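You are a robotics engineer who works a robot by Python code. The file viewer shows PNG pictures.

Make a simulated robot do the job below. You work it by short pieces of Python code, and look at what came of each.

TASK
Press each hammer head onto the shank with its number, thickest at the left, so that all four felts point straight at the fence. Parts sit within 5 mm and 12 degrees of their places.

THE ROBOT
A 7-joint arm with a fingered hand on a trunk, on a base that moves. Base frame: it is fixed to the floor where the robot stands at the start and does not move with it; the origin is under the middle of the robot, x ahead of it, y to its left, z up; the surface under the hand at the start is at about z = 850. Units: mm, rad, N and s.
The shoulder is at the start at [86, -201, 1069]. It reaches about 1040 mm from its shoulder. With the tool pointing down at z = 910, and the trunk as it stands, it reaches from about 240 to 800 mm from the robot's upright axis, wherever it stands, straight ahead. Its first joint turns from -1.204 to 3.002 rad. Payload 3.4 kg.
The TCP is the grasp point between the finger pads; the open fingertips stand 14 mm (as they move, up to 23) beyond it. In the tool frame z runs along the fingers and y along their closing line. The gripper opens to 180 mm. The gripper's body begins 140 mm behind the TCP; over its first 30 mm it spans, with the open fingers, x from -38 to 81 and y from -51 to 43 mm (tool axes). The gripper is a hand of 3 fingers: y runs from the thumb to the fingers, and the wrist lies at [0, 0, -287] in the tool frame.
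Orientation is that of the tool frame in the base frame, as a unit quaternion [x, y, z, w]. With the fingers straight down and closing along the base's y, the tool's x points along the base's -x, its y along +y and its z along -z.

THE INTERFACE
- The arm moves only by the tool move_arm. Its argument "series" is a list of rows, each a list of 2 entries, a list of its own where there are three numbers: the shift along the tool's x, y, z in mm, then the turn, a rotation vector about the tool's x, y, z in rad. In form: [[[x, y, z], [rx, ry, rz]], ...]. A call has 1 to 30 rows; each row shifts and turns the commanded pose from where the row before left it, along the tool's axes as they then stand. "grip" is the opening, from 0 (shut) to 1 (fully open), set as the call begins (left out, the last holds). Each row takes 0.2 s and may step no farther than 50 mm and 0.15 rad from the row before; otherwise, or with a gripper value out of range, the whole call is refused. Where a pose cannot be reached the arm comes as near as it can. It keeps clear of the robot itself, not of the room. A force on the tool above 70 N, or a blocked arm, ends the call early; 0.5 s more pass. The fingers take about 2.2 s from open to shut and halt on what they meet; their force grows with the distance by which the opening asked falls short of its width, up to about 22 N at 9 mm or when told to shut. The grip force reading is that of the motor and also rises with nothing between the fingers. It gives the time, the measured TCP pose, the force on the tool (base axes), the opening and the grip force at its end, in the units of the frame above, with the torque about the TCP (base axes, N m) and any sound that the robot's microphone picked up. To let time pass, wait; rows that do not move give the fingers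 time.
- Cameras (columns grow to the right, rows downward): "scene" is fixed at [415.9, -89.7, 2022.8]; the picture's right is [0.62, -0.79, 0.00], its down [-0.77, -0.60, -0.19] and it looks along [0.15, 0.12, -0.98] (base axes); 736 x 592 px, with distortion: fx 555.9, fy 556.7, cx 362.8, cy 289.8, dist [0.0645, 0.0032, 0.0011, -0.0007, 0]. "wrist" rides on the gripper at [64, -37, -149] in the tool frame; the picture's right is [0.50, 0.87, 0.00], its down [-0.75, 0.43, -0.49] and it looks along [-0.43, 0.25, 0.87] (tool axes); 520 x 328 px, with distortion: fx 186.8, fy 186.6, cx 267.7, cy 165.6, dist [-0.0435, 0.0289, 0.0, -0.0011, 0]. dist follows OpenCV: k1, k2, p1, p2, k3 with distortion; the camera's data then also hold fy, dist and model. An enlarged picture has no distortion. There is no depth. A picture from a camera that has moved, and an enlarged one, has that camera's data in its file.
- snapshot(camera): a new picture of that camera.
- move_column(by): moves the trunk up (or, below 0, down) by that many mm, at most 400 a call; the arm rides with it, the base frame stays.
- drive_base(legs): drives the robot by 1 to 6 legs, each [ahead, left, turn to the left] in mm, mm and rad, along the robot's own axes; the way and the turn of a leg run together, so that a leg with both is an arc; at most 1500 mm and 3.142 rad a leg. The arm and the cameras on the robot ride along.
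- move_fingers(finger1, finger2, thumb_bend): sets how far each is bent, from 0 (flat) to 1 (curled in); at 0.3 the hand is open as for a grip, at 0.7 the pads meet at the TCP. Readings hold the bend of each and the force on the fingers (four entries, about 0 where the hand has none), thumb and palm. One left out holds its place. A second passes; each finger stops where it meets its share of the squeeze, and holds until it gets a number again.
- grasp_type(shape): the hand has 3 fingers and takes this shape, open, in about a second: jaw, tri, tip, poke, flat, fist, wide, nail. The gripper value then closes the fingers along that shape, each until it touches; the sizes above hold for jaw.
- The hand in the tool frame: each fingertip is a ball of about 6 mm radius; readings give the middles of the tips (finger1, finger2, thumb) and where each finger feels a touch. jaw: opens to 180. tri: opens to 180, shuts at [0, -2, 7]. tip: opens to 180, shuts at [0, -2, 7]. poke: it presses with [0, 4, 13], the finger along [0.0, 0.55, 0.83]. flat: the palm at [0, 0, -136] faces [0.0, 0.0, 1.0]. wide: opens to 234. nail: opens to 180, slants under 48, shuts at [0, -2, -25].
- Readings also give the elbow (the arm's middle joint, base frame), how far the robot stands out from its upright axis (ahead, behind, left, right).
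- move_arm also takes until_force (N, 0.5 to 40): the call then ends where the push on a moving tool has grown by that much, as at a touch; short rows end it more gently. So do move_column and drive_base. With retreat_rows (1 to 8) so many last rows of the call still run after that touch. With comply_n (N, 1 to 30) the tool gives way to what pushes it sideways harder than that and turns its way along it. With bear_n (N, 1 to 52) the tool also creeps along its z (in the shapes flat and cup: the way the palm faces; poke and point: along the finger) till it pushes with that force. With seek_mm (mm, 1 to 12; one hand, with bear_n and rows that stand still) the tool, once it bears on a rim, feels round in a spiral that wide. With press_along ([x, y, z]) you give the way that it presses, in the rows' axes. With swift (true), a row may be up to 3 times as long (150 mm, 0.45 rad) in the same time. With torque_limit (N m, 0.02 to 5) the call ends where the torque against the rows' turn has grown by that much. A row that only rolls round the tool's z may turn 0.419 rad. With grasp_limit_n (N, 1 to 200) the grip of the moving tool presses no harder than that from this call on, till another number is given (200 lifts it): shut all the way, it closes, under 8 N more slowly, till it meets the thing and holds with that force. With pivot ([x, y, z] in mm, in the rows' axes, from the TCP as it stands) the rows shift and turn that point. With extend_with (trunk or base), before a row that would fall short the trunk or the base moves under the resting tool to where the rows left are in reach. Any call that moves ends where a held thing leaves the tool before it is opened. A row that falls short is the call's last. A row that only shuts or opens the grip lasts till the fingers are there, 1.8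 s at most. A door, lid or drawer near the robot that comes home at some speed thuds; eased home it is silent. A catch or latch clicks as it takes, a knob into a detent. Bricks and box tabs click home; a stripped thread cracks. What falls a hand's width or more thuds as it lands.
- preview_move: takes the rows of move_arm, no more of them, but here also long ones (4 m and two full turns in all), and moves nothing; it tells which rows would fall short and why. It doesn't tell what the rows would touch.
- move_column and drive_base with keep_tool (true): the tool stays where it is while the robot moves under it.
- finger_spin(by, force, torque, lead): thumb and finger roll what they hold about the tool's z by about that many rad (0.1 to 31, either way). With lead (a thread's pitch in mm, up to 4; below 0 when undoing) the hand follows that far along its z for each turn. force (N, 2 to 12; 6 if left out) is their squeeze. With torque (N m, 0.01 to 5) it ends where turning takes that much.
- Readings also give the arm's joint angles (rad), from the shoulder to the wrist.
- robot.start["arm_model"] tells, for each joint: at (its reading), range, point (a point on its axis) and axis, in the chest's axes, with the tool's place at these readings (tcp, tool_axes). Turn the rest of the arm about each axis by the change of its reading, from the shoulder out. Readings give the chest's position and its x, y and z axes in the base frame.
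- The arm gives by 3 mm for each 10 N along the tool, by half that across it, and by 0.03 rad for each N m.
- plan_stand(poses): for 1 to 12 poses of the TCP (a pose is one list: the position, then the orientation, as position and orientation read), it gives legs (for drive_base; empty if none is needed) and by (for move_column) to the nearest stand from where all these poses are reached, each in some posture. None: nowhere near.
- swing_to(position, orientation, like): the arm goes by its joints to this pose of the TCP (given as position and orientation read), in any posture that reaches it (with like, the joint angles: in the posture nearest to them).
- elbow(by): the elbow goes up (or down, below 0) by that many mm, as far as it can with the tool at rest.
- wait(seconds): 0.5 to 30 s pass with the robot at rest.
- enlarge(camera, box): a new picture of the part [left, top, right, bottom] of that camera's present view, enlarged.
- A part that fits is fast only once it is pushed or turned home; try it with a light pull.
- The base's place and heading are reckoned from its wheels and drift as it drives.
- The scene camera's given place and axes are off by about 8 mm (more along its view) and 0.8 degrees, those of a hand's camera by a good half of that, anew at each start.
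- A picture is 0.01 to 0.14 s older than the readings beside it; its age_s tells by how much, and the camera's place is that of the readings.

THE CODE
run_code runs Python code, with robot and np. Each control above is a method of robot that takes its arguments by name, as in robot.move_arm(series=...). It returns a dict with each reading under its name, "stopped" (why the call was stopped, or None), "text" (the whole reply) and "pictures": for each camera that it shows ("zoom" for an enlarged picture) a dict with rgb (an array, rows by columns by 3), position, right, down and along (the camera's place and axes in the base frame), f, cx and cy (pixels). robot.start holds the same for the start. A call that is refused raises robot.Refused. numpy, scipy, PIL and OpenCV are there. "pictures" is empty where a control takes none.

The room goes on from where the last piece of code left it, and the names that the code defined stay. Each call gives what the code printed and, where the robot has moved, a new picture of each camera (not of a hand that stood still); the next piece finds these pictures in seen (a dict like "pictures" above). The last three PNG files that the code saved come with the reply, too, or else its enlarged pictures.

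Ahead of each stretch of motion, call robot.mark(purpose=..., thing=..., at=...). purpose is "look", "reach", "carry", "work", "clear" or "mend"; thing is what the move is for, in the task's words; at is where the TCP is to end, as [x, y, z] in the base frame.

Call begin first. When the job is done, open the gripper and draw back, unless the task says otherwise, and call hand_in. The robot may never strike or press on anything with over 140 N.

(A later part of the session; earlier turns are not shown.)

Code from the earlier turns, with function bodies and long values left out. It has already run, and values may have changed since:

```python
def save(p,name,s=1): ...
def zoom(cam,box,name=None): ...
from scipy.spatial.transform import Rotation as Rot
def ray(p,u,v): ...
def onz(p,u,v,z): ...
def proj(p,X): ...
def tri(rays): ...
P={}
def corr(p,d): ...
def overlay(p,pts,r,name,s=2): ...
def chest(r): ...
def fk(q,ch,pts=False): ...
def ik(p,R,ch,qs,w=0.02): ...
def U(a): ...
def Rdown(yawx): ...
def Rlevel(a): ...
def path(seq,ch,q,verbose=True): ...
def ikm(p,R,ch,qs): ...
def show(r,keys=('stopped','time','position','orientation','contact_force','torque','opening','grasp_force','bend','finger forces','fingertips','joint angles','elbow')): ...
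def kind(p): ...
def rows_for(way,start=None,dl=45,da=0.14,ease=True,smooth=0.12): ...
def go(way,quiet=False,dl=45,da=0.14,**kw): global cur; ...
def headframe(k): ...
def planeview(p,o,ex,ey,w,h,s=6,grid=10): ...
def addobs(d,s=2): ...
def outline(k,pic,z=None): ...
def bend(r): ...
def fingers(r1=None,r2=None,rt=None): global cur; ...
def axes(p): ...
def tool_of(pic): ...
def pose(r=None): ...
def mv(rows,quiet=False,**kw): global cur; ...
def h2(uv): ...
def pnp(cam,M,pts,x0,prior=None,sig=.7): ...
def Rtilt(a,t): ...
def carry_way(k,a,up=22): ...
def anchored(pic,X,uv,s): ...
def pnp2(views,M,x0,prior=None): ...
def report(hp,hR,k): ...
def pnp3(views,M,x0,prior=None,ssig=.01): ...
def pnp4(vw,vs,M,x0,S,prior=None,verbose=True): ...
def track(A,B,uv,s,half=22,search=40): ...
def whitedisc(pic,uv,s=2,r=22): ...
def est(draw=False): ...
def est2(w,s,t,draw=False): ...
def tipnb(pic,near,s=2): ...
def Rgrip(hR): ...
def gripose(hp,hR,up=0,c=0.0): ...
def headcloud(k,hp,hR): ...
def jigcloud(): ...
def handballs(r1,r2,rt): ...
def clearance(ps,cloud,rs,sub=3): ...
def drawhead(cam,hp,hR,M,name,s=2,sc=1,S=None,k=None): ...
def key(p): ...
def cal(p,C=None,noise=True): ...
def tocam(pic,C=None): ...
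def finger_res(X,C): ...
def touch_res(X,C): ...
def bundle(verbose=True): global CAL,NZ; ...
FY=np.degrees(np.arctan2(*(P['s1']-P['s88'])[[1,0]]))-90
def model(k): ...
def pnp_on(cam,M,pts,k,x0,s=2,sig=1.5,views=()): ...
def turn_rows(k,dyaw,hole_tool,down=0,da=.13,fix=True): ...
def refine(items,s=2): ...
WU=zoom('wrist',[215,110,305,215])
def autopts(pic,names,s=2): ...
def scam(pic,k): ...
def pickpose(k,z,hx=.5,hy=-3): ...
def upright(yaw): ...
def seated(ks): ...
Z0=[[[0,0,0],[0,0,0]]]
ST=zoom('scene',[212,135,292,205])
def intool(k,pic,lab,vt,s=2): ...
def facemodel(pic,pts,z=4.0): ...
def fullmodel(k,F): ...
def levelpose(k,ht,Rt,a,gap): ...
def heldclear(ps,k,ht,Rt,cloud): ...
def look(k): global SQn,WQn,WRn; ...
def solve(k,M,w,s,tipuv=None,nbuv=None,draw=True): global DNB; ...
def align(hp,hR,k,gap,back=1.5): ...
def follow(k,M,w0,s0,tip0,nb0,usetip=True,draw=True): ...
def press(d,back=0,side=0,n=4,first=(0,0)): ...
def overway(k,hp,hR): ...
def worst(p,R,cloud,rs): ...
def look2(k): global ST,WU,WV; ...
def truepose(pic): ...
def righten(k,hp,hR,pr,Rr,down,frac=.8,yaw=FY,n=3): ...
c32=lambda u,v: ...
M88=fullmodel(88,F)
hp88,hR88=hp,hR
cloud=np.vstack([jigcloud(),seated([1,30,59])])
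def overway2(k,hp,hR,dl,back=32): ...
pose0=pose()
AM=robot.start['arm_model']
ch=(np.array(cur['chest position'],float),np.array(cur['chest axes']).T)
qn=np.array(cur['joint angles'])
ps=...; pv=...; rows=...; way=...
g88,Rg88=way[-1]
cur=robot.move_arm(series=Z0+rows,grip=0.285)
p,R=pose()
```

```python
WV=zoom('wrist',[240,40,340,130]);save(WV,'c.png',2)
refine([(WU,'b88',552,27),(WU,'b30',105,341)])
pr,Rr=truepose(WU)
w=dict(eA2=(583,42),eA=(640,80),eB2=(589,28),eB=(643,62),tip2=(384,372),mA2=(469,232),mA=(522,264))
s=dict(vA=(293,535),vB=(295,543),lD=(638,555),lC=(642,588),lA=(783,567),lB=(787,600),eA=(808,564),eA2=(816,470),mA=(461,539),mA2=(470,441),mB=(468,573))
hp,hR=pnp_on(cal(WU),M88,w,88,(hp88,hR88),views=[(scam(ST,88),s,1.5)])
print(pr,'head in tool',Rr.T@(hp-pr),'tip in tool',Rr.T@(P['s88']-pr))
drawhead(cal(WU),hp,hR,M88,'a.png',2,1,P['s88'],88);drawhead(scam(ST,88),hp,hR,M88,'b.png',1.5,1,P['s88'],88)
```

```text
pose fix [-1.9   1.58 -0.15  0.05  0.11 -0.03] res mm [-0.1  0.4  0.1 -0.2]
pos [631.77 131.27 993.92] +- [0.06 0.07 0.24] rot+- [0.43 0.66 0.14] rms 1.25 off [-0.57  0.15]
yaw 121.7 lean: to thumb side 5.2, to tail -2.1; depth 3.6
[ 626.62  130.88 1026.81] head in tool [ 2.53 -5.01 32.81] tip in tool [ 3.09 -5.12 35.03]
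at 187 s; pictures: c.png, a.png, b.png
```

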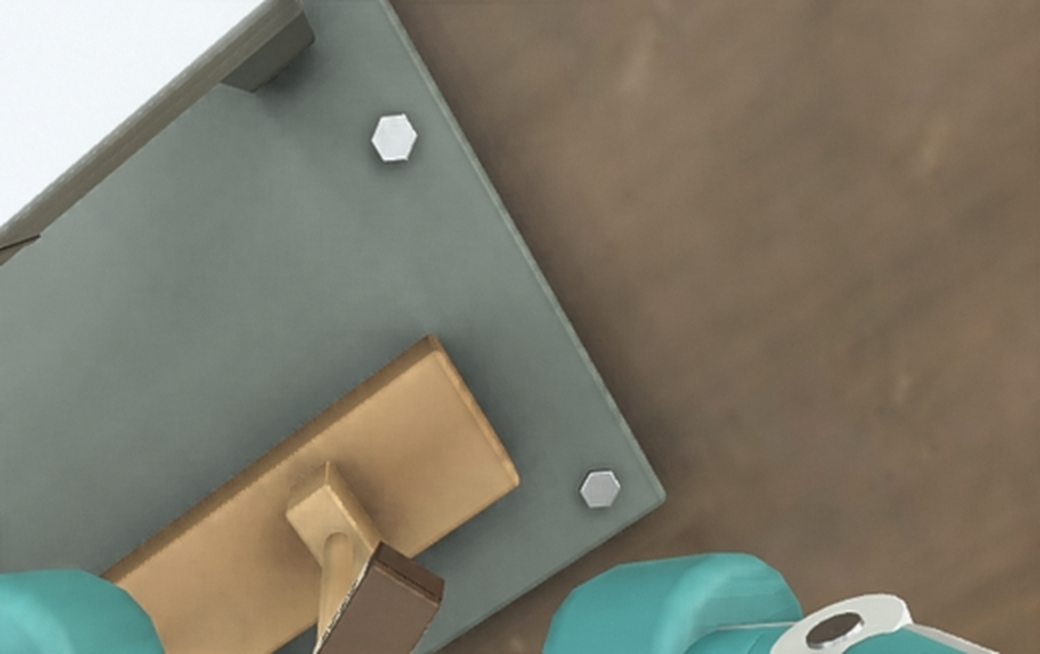

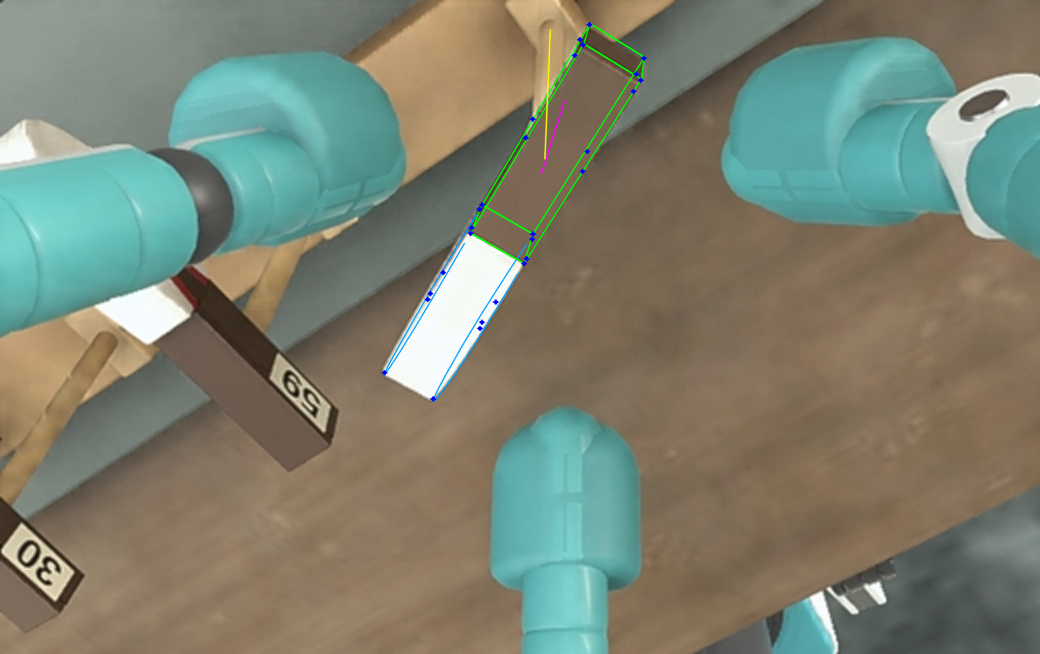

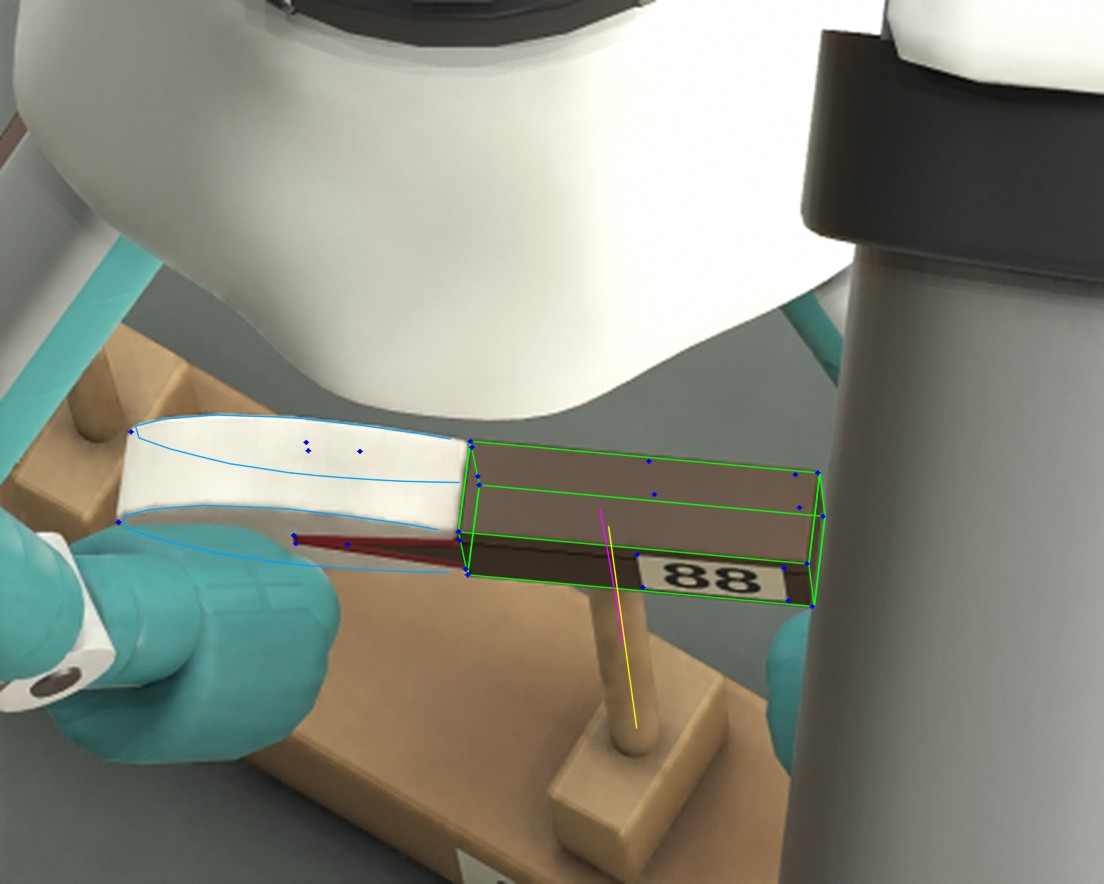

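```python
hp88,hR88=hp,hR
v=Rr.T@(hp-pr)-[-.2,-4.6,6.7]
mv([v*[.6,.6,.35],v*[.4,.4,.4],v*[0,0,.25]],grip=0.18)
look2(88)
```

```text
stopped None; time 188.6; position [628.7, 126.6, 1001.9]; orientation [0.875, -0.484, -0.004, 0.005]; contact_force [0.3, 0.4, 0.4]; torque [0.0, 0.0, -0.02]; opening 31.8; grasp_force 0.1; bend [0.63, 0.63, 0.63]; finger forces [0.0, 0.0, 0.1, 0.1, 0.0, 0.0]; fingertips [[19.5, 11.1, 7.3], [-19.4, 10.7, 7.1], [0.4, -23.4, 7.8]]; joint angles [1.51, 0.702, -1.189, 1.272, -1.751, 1.854, -0.03]; elbow [349.4, -69.0, 1203.7]; 
pic pose [ 627.95  126.11 1001.55]
at 189 s; pictures: scene, wrist, a.png, b.png
```

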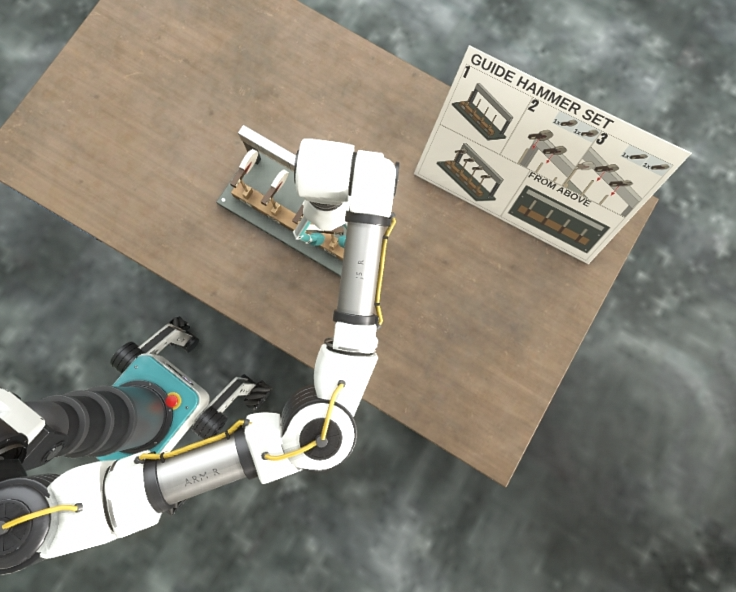

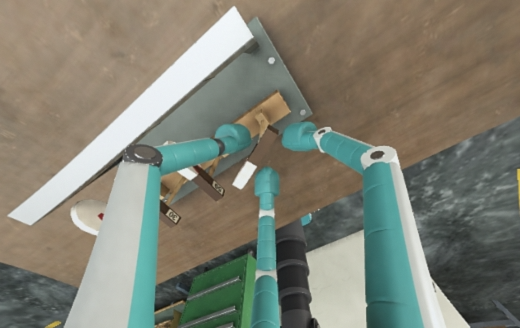

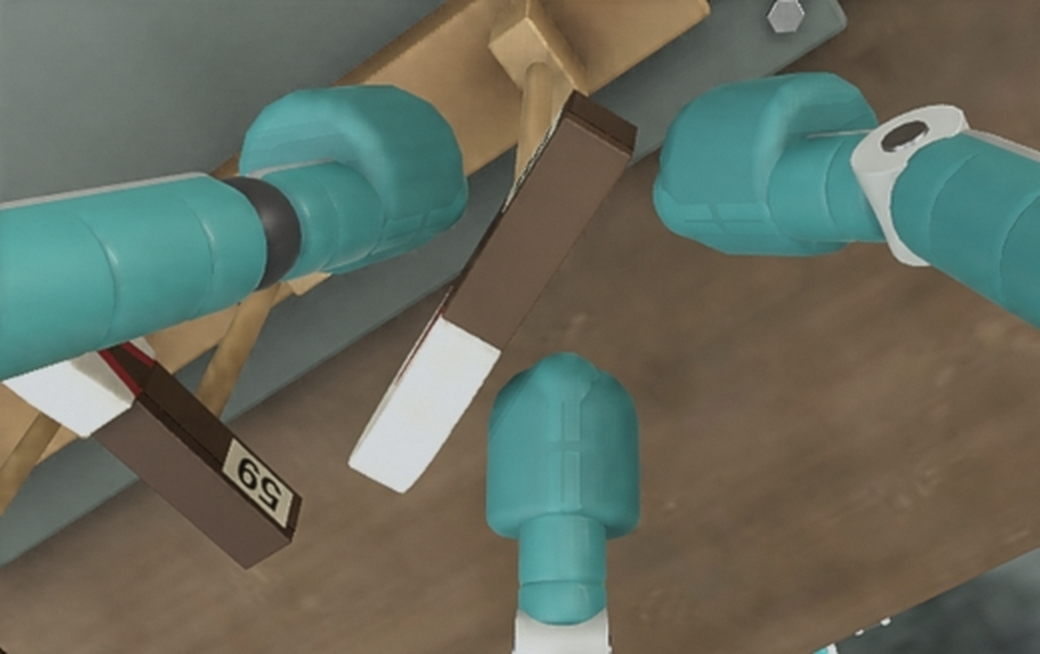

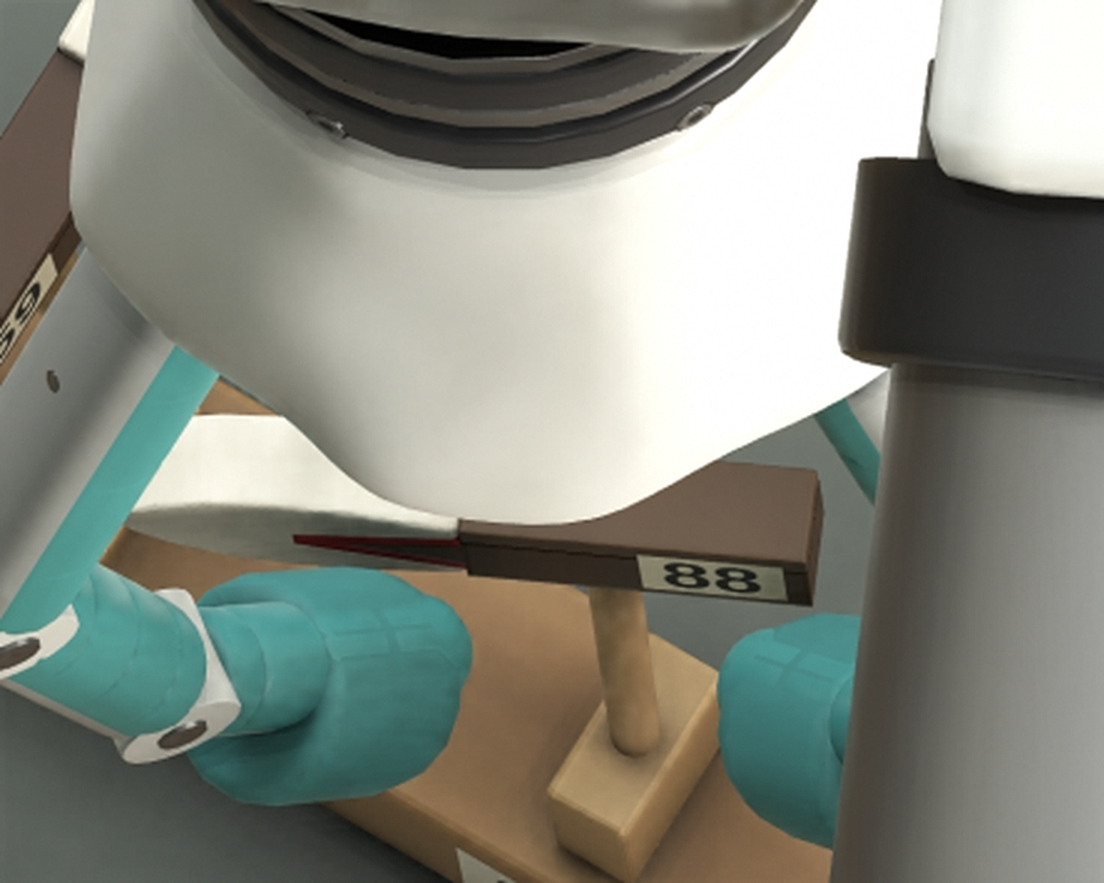

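```python
refine([(WU,'b88',537,73),(WU,'boltFR',785,14)])
pr,Rr=truepose(WU)
w=dict(eA2=(565,113),eA=(632,157),eB2=(573,89),eB=(637,128),tip2=(348,462),mA2=(441,315),mA=(501,351))
hp,hR=pnp_on(cal(WU),M88,w,88,(hp88,hR88),views=[(scam(ST,88),{k:v for k,v in s.items() if k!='mA2'},1.5)])
print(pr,'head in tool',Rr.T@(hp-pr),'tip in tool',Rr.T@(P['s88']-pr))
```

```text
pose fix [-0.61  1.1   0.05  0.08 -0.01  0.03] res mm [ 0.1  0.4 -0.2 -0.3]
pos [631.82 131.21 993.68] +- [0.07 0.08 0.25] rot+- [0.43 0.72 0.15] rms 1.34 off [-0.5   0.06]
yaw 121.5 lean: to thumb side 5.3, to tail -2.5; depth 3.9
[ 627.36  127.37 1001.64] head in tool [-0.86 -5.89  7.9 ] tip in tool [-0.38 -5.98  9.89]
at 189 s; pictures: none, as the robot has not moved
```

```python
hp88,hR88=hp,hR
mv([(-.3,-.9,.7)]+[(0,0,0)]*4,grip=0,quiet=True);print(cur['text'])
look2(88)
```

```text
time: 190.3
position: [630.7, 126.9, 1000.7]
orientation: [0.875, -0.485, -0.004, 0.005]
contact_force: [-0.6, -1.5, -0.6]
mean force: [-0.14, -0.25, 0.45]
torque: [0.01, -0.02, -0.01]
opening: 9.0
grasp_force: 21.6
shape: jaw
bend: [0.7, 0.69, 0.66]
finger forces: [3.1, 2.0, 0.0, 0.1, 3.7, 0.0]
fingertips: [[5.2, 4.9, 7.0], [-7.1, 4.9, 6.6], [-0.3, -15.2, 7.7]]
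touch: [[3.5, -0.1, 8.0], [-5.8, 1.4, 6.4], [0.3, -11.2, 7.6]]
joint angles: [1.51, 0.698, -1.19, 1.265, -1.754, 1.852, -0.033]
elbow: [347.1, -71.2, 1201.9]
joints allow a turn about the tool's z of: [2.967, -2.967]
trunk travel left (down, up): [-332.0, 211.0]
robot x, y, heading: [-0.2, 356.8, 0.001]
stands out: [720.0, 260.0, 259.0, 512.0]
chest position: [19.7, 352.2, 1225.3]
chest axes: [[0.9987, 0.0007, -0.0507], [-0.0005, 1.0, 0.0046], [0.0507, -0.0045, 0.9987]]
at 190 s; pictures: scene, wrist, a.png, b.png
```

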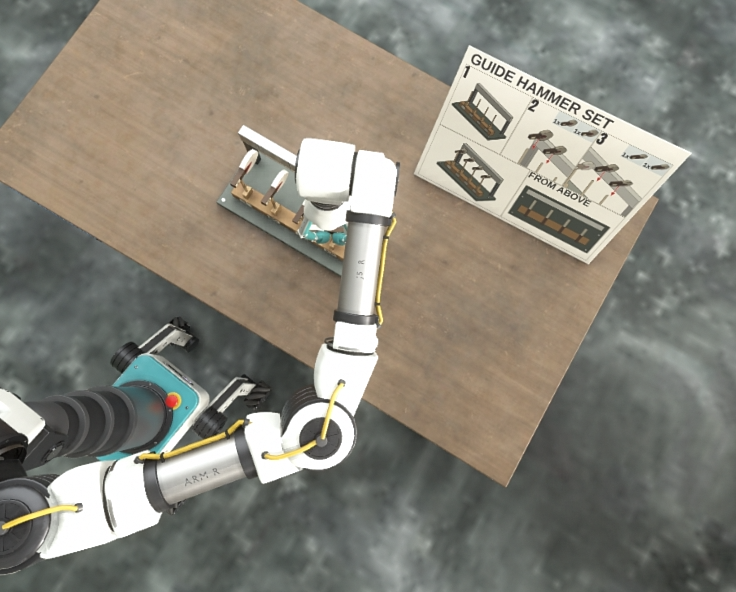

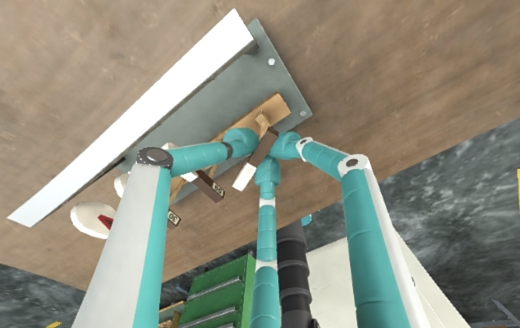

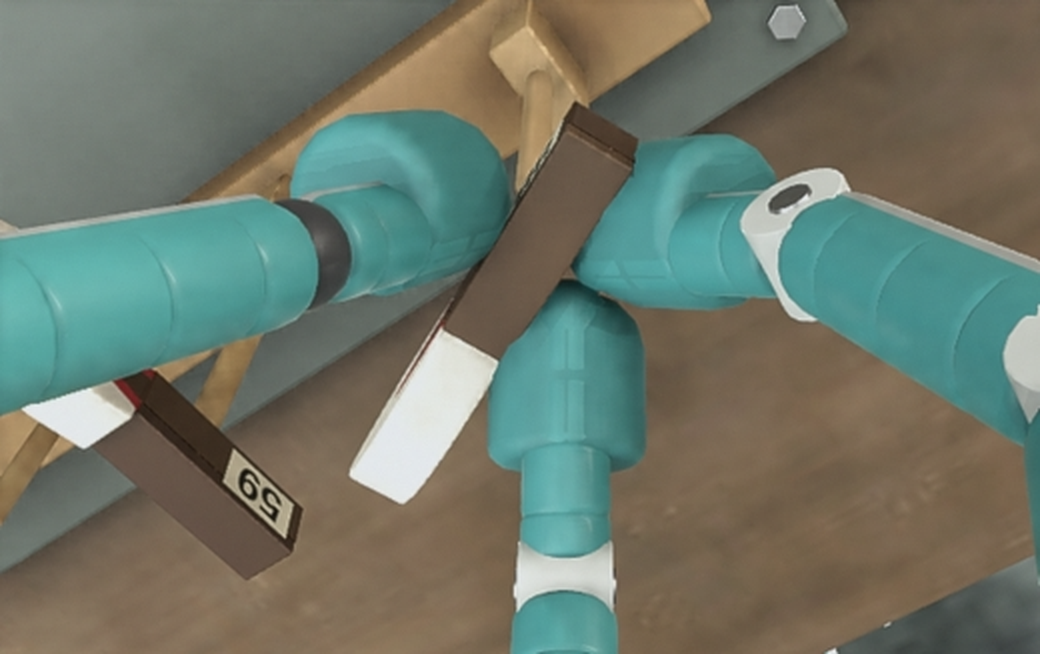

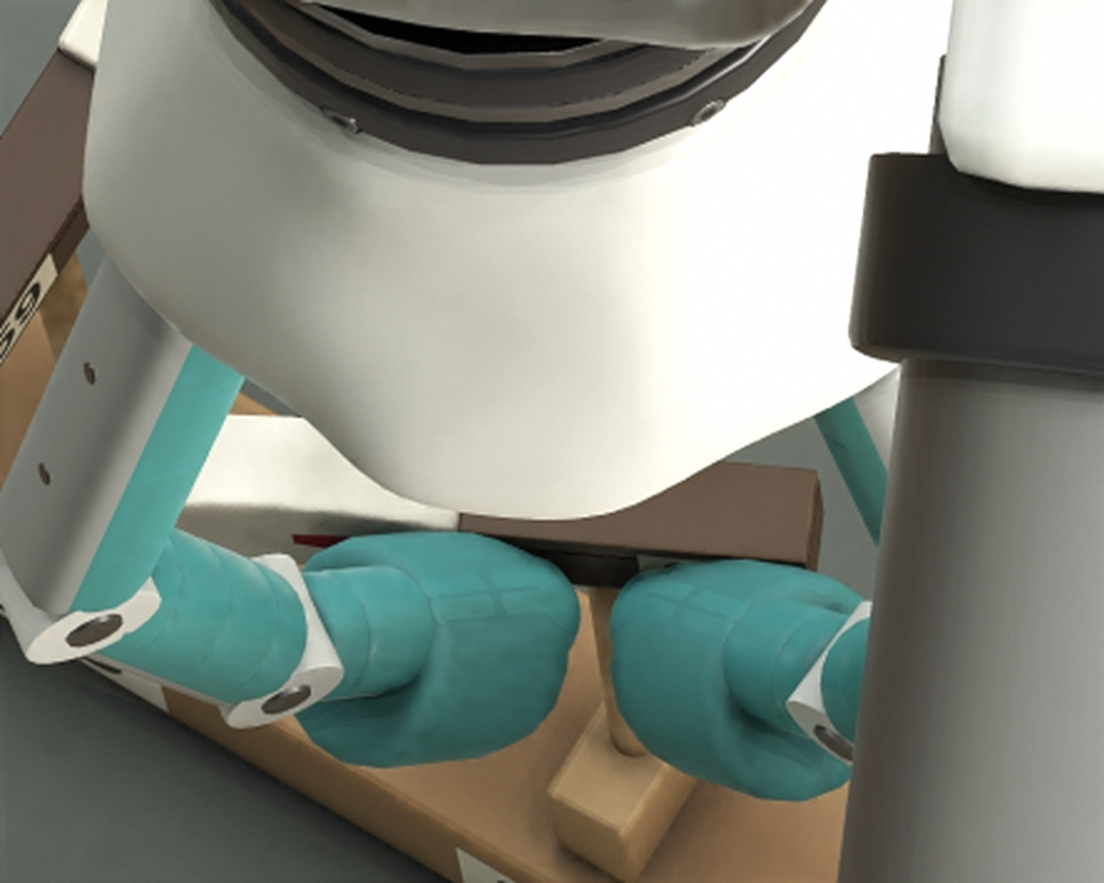

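```python
cur=robot.wait(seconds=.5);show(cur,('position','mean force','grasp_force','finger forces','fingertips','touch'))
look2(88)
```

```text
position [630.2, 127.3, 999.2]; mean force [0.95, -0.42, -0.38]; grasp_force 22.2; finger forces [21.5, 0.0, 0.1, 0.0, 23.1, 0.1]; fingertips [[1.8, 4.9, 5.8], [-2.4, 5.3, 4.6], [-0.1, -12.9, 6.2]]; touch [[1.0, 2.1, 5.6], None, [-0.4, -10.6, 5.2]];
at 191 s; pictures: scene, wrist, a.png, b.png
```

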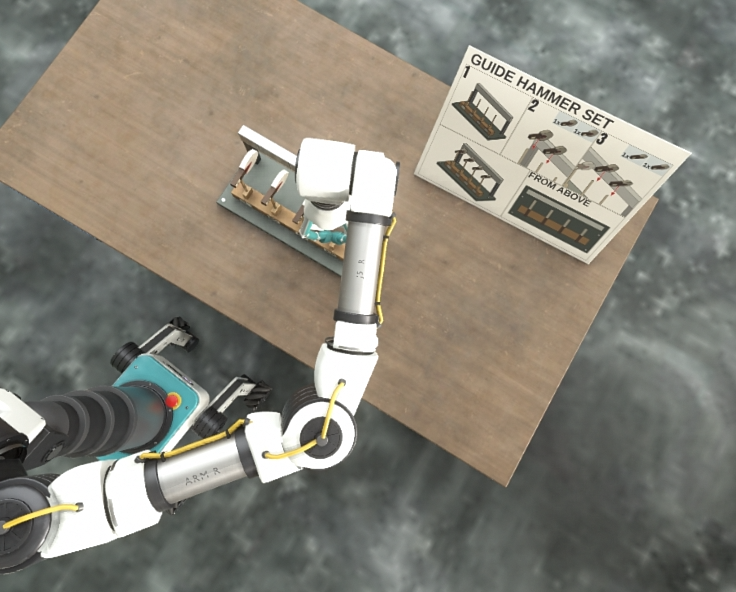

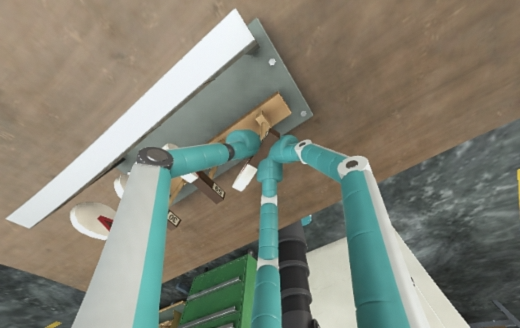

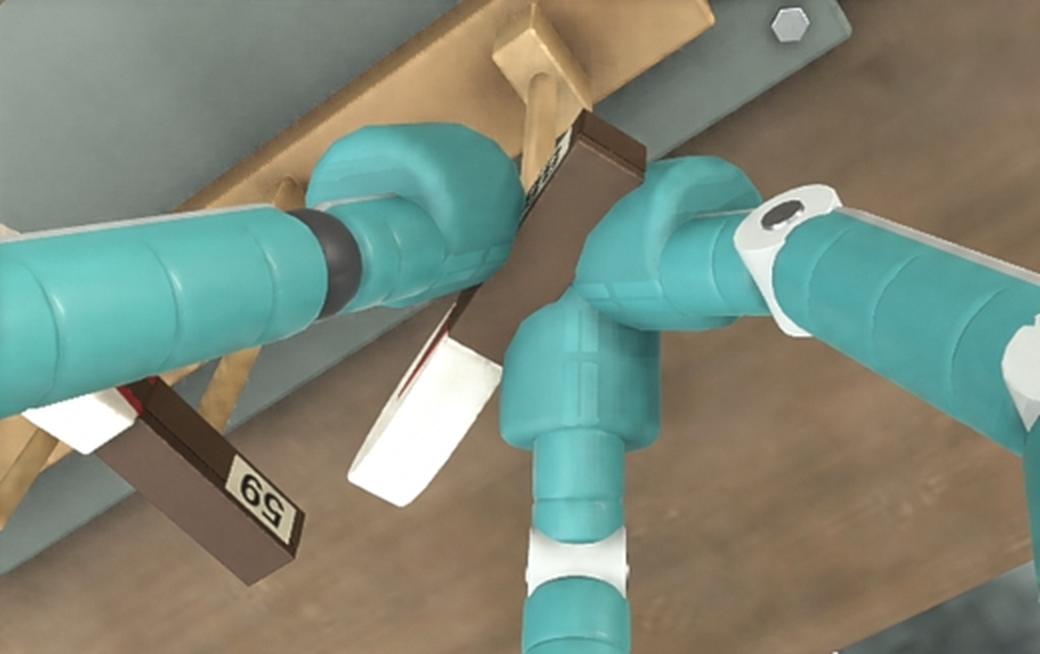

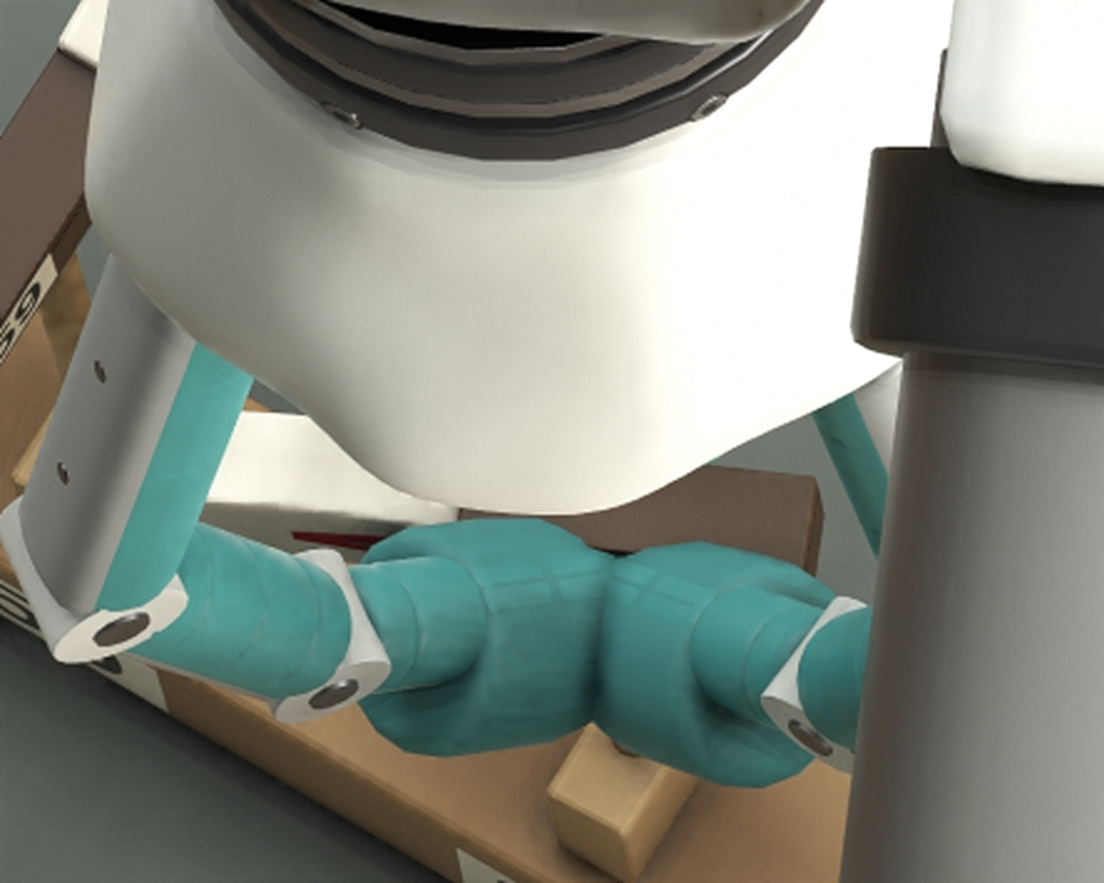

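```python
refine([(WU,'b88',543,83),(WU,'boltFR',790,23)])
pr,Rr=truepose(WU)
w=dict(eA2=(578,133),eA=(643,178),eB2=(584,109),eB=(646,147),tip2=(348,476),mA2=(446,335),vA2=(399,399))
hp,hR=pnp_on(cal(WU),M88,w,88,(hp88,hR88),views=[(scam(ST,88),dict(vA=(292,531),vB=(294,538),eA2=(815,478)),1.5)])
print(pr,'head in tool',Rr.T@(hp-pr),'tip in tool',Rr.T@(P['s88']-pr),np.degrees(np.arctan2(Rr[1,0],Rr[0,0]))+180)
drawhead(cal(WU),hp,hR,M88,'a.png',2,1,P['s88'],88)
```

```text
pose fix [-0.88  0.89  0.11  0.07 -0.01  0.05] res mm [ 0.2  0.5 -0.2 -0.4]
pos [631.6  131.41 993.81] +- [0.09 0.09 0.25] rot+- [0.54 1.03 0.17] rms 0.92 off [-0.7   0.27]
yaw 120.3 lean: to thumb side 4.8, to tail -2.6; depth 3.8
[ 629.7   127.73 1000.67] head in tool [-2.11 -3.64  6.82] tip in tool [-1.35 -3.81  8.93] 122.03532218441642
at 191 s; pictures: a.png
```

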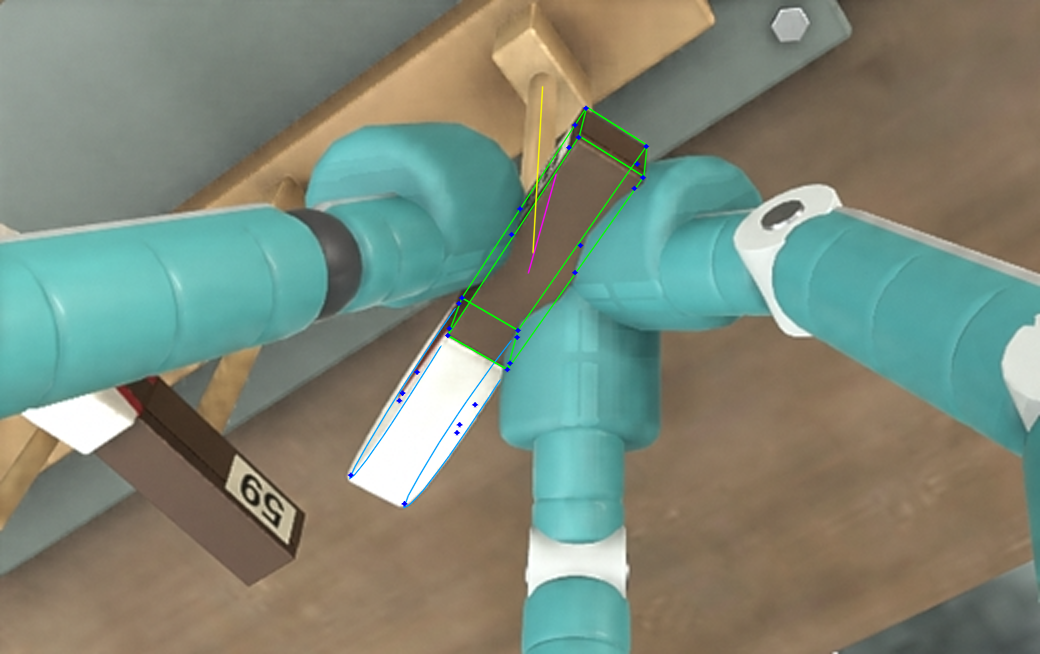

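```python
rows=turn_rows(88,7.0-120.3,np.array([-1.4,-4.0,7.5]),down=2.0,fix=False)
pv=robot.preview_move(series=rows)['text'];print(pv[:100]);assert pv.startswith('every row')
robot.mark(purpose='work',thing='hammer head 88',at=[630,135,999])
cur=robot.move_arm(series=rows,torque_limit=.2);print(cur['text'])
look2(88)
```

```text
every row is in reach
fingertips at the last pose, as now bent (base frame): [[629.0, 138.0, 993.0],
time: 194.7
position: [631.8, 136.0, 1000.8]
orientation: [-0.076, 0.997, 0.005, -0.001]
contact_force: [-2.0, 1.0, 2.6]
torque: [-0.02, 0.01, -0.03]
opening: 10.6
grasp_force: 22.3
shape: jaw
bend: [0.71, 0.71, 0.66]
finger forces: [25.7, 0.1, 0.0, 0.0, 22.3, 0.0]
fingertips: [[2.3, 3.9, 5.7], [-2.2, 5.1, 4.3], [0.2, -11.8, 5.8]]
touch: [[1.7, 2.7, 6.8], -, [-0.5, -9.4, 5.7]]
joint angles: [1.508, 0.696, -1.19, 1.269, -1.744, 1.834, 1.953]
elbow: [352.8, -67.0, 1202.3]
joints allow a turn about the tool's z of: [1.047, -4.887]
trunk travel left (down, up): [-332.0, 211.0]
robot x, y, heading: [-0.1, 356.8, 0.001]
stands out: [716.0, 260.0, 259.0, 511.0]
chest position: [18.8, 351.5, 1225.8]
chest axes: [[0.9987, 0.0007, -0.0503], [-0.0005, 1.0, 0.0041], [0.0503, -0.0041, 0.9987]]
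at 195 s; pictures: scene, wrist, a.png, b.png
```

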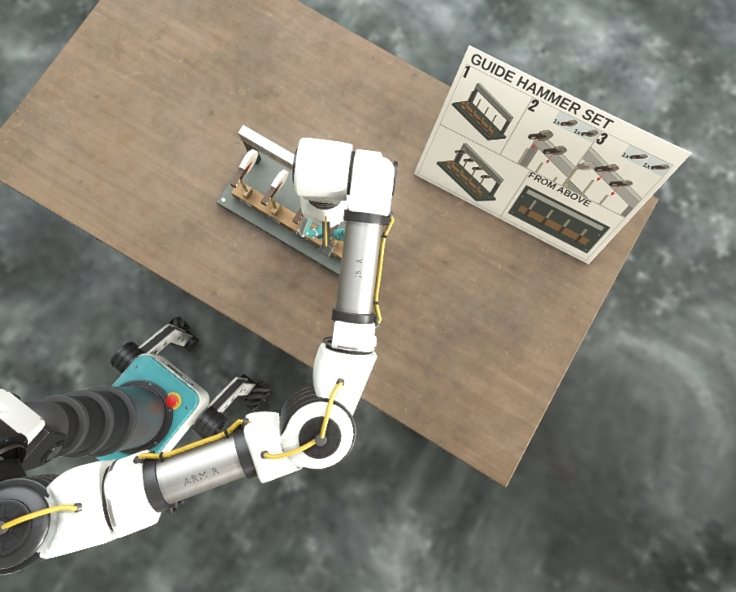

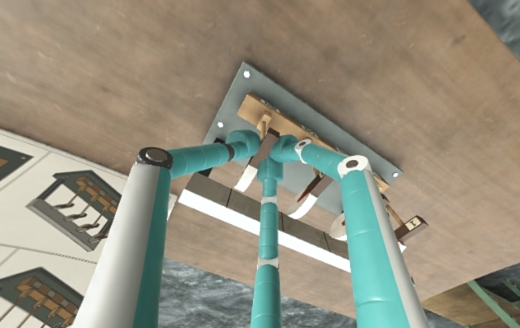

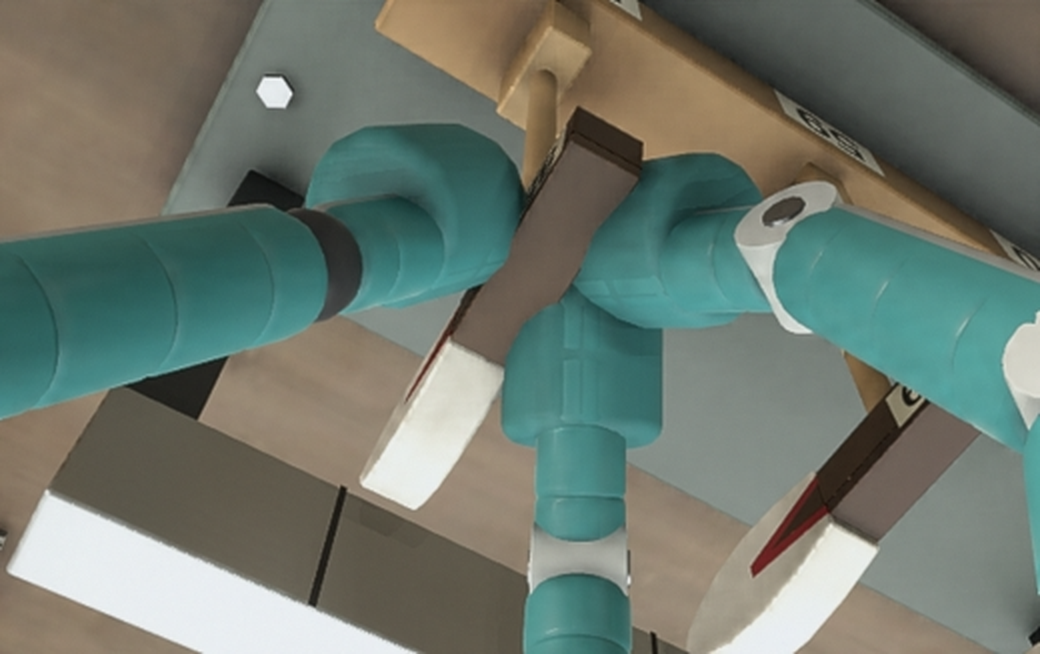

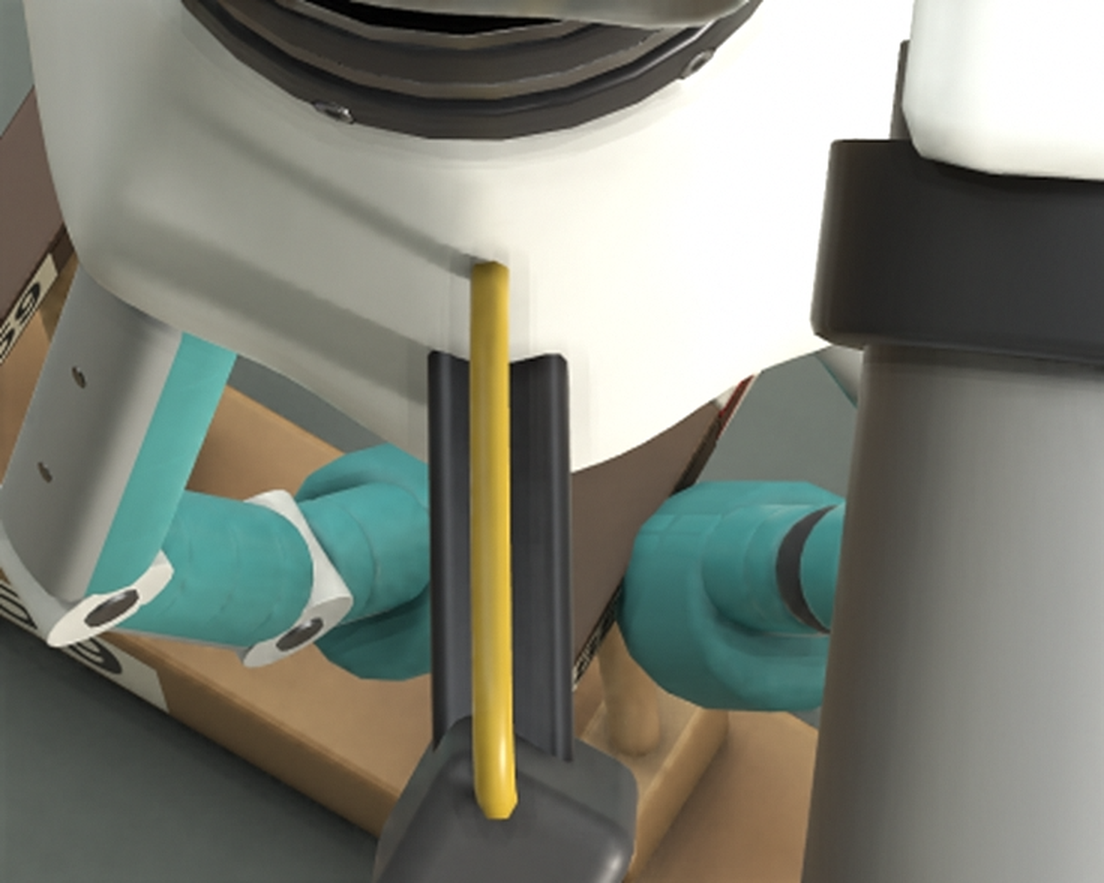

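```python
refine([(WU,'b88',543,80),(WU,'boltBR',274,90),(WU,'m88top',312,605),(WU,'m88bot',344,488),(WU,'fenceRnear',48,489)][:4])
pr,Rr=truepose(WU)
w=dict(eA2=(569,137),eA=(639,178),eB2=(577,106),eB=(642,142),vA2=(405,402),mA2=(450,337),tip2=(361,481))
hp,hR=pnp_on(cal(WU),M88,w,88,(P['s88']+[0,0,2],upright(FY)))
print(pr,'head in tool',Rr.T@(hp-pr),'tip in tool',Rr.T@(P['s88']-pr),np.degrees(np.arctan2(Rr[1,0],Rr[0,0]))+180)
drawhead(cal(WU),hp,hR,M88,'a.png',2,1,P['s88'],88);drawhead(scam(ST,88),hp,hR,M88,'b.png',1.5,1,P['s88'],88)
```

```text
pose fix [-0.51  0.71 -0.04  0.04  0.01  0.02] res mm [ 0.2 -0.1 -0.   0.1  0.3 -0.1 -0.4  0. ]
pos [633.09 130.76 995.57] +- [0.37 0.26 1.09] rot+- [1.16 0.71 0.27] rms 1.11 off [0.64 0.12]
yaw 9.7 lean: to thumb side 4.4, to tail -4.7; depth 2.0
[631.24 134.63 999.87] head in tool [-1.24 -4.16  4.26] tip in tool [-0.3  -3.96  8.13] 8.808904671899512
at 195 s; pictures: a.png, b.png
```

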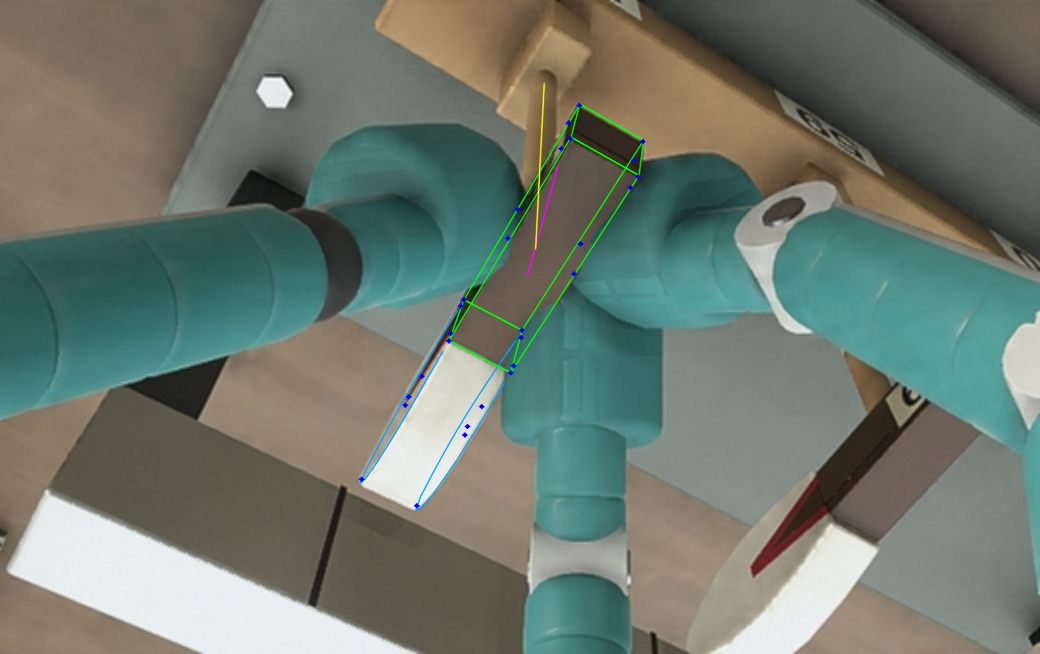

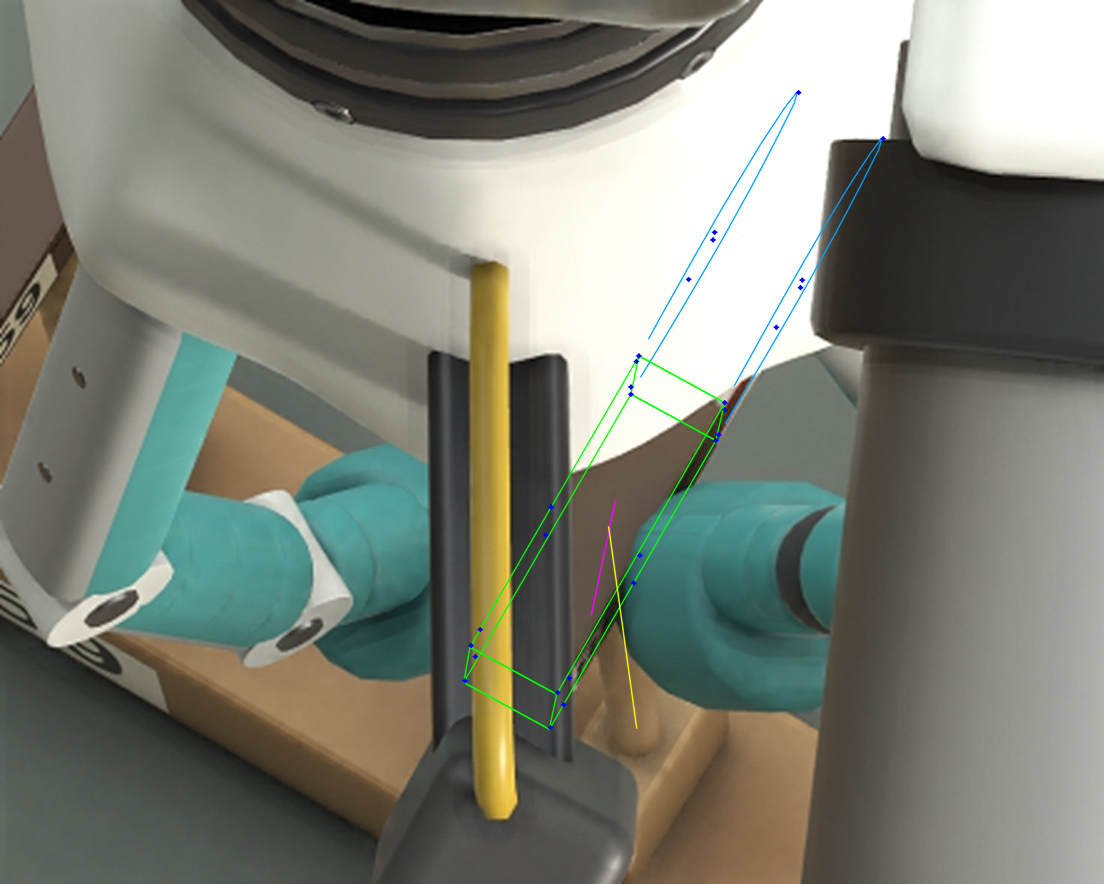

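```python
rv=np.array([0,0,np.radians(FY-9.9)])-np.radians(2.0)*U(FY)   # roll toward the finger side
print(np.cross(rv,[0,0,1.])@U(FY+90))
v=Rr.T@(-.7*U(FY)+.3*U(FY+90));r=Rr.T@rv
mv([np.r_[v/2,r/2]]*2+[(0,0,0)],pivot=[-.8,-4.0,8.5]);print(cur['contact_force'])
look2(88)
```

```text
0.034906585039886584
stopped None; time 195.6; position [631.6, 136.7, 1000.5]; orientation [-0.046, 0.999, -0.012, 0.002]; contact_force [-0.3, 1.6, 3.5]; torque [-0.01, 0.02, 0.01]; opening 10.6; grasp_force 21.9; bend [0.71, 0.71, 0.66]; finger forces [25.6, 0.0, 0.0, 0.0, 22.8, 0.1]; fingertips [[2.3, 3.9, 5.7], [-2.2, 3.8, 4.8], [-0.3, -13.4, 6.2]]; joint angles [1.515, 0.686, -1.201, 1.283, -1.768, 1.845, 2.03]; elbow [353.0, -65.9, 1203.9]; 
pic pose [629.83 135.24 999.54]
[-0.3, 1.6, 3.5]
at 196 s; pictures: scene, wrist, a.png, b.png
```

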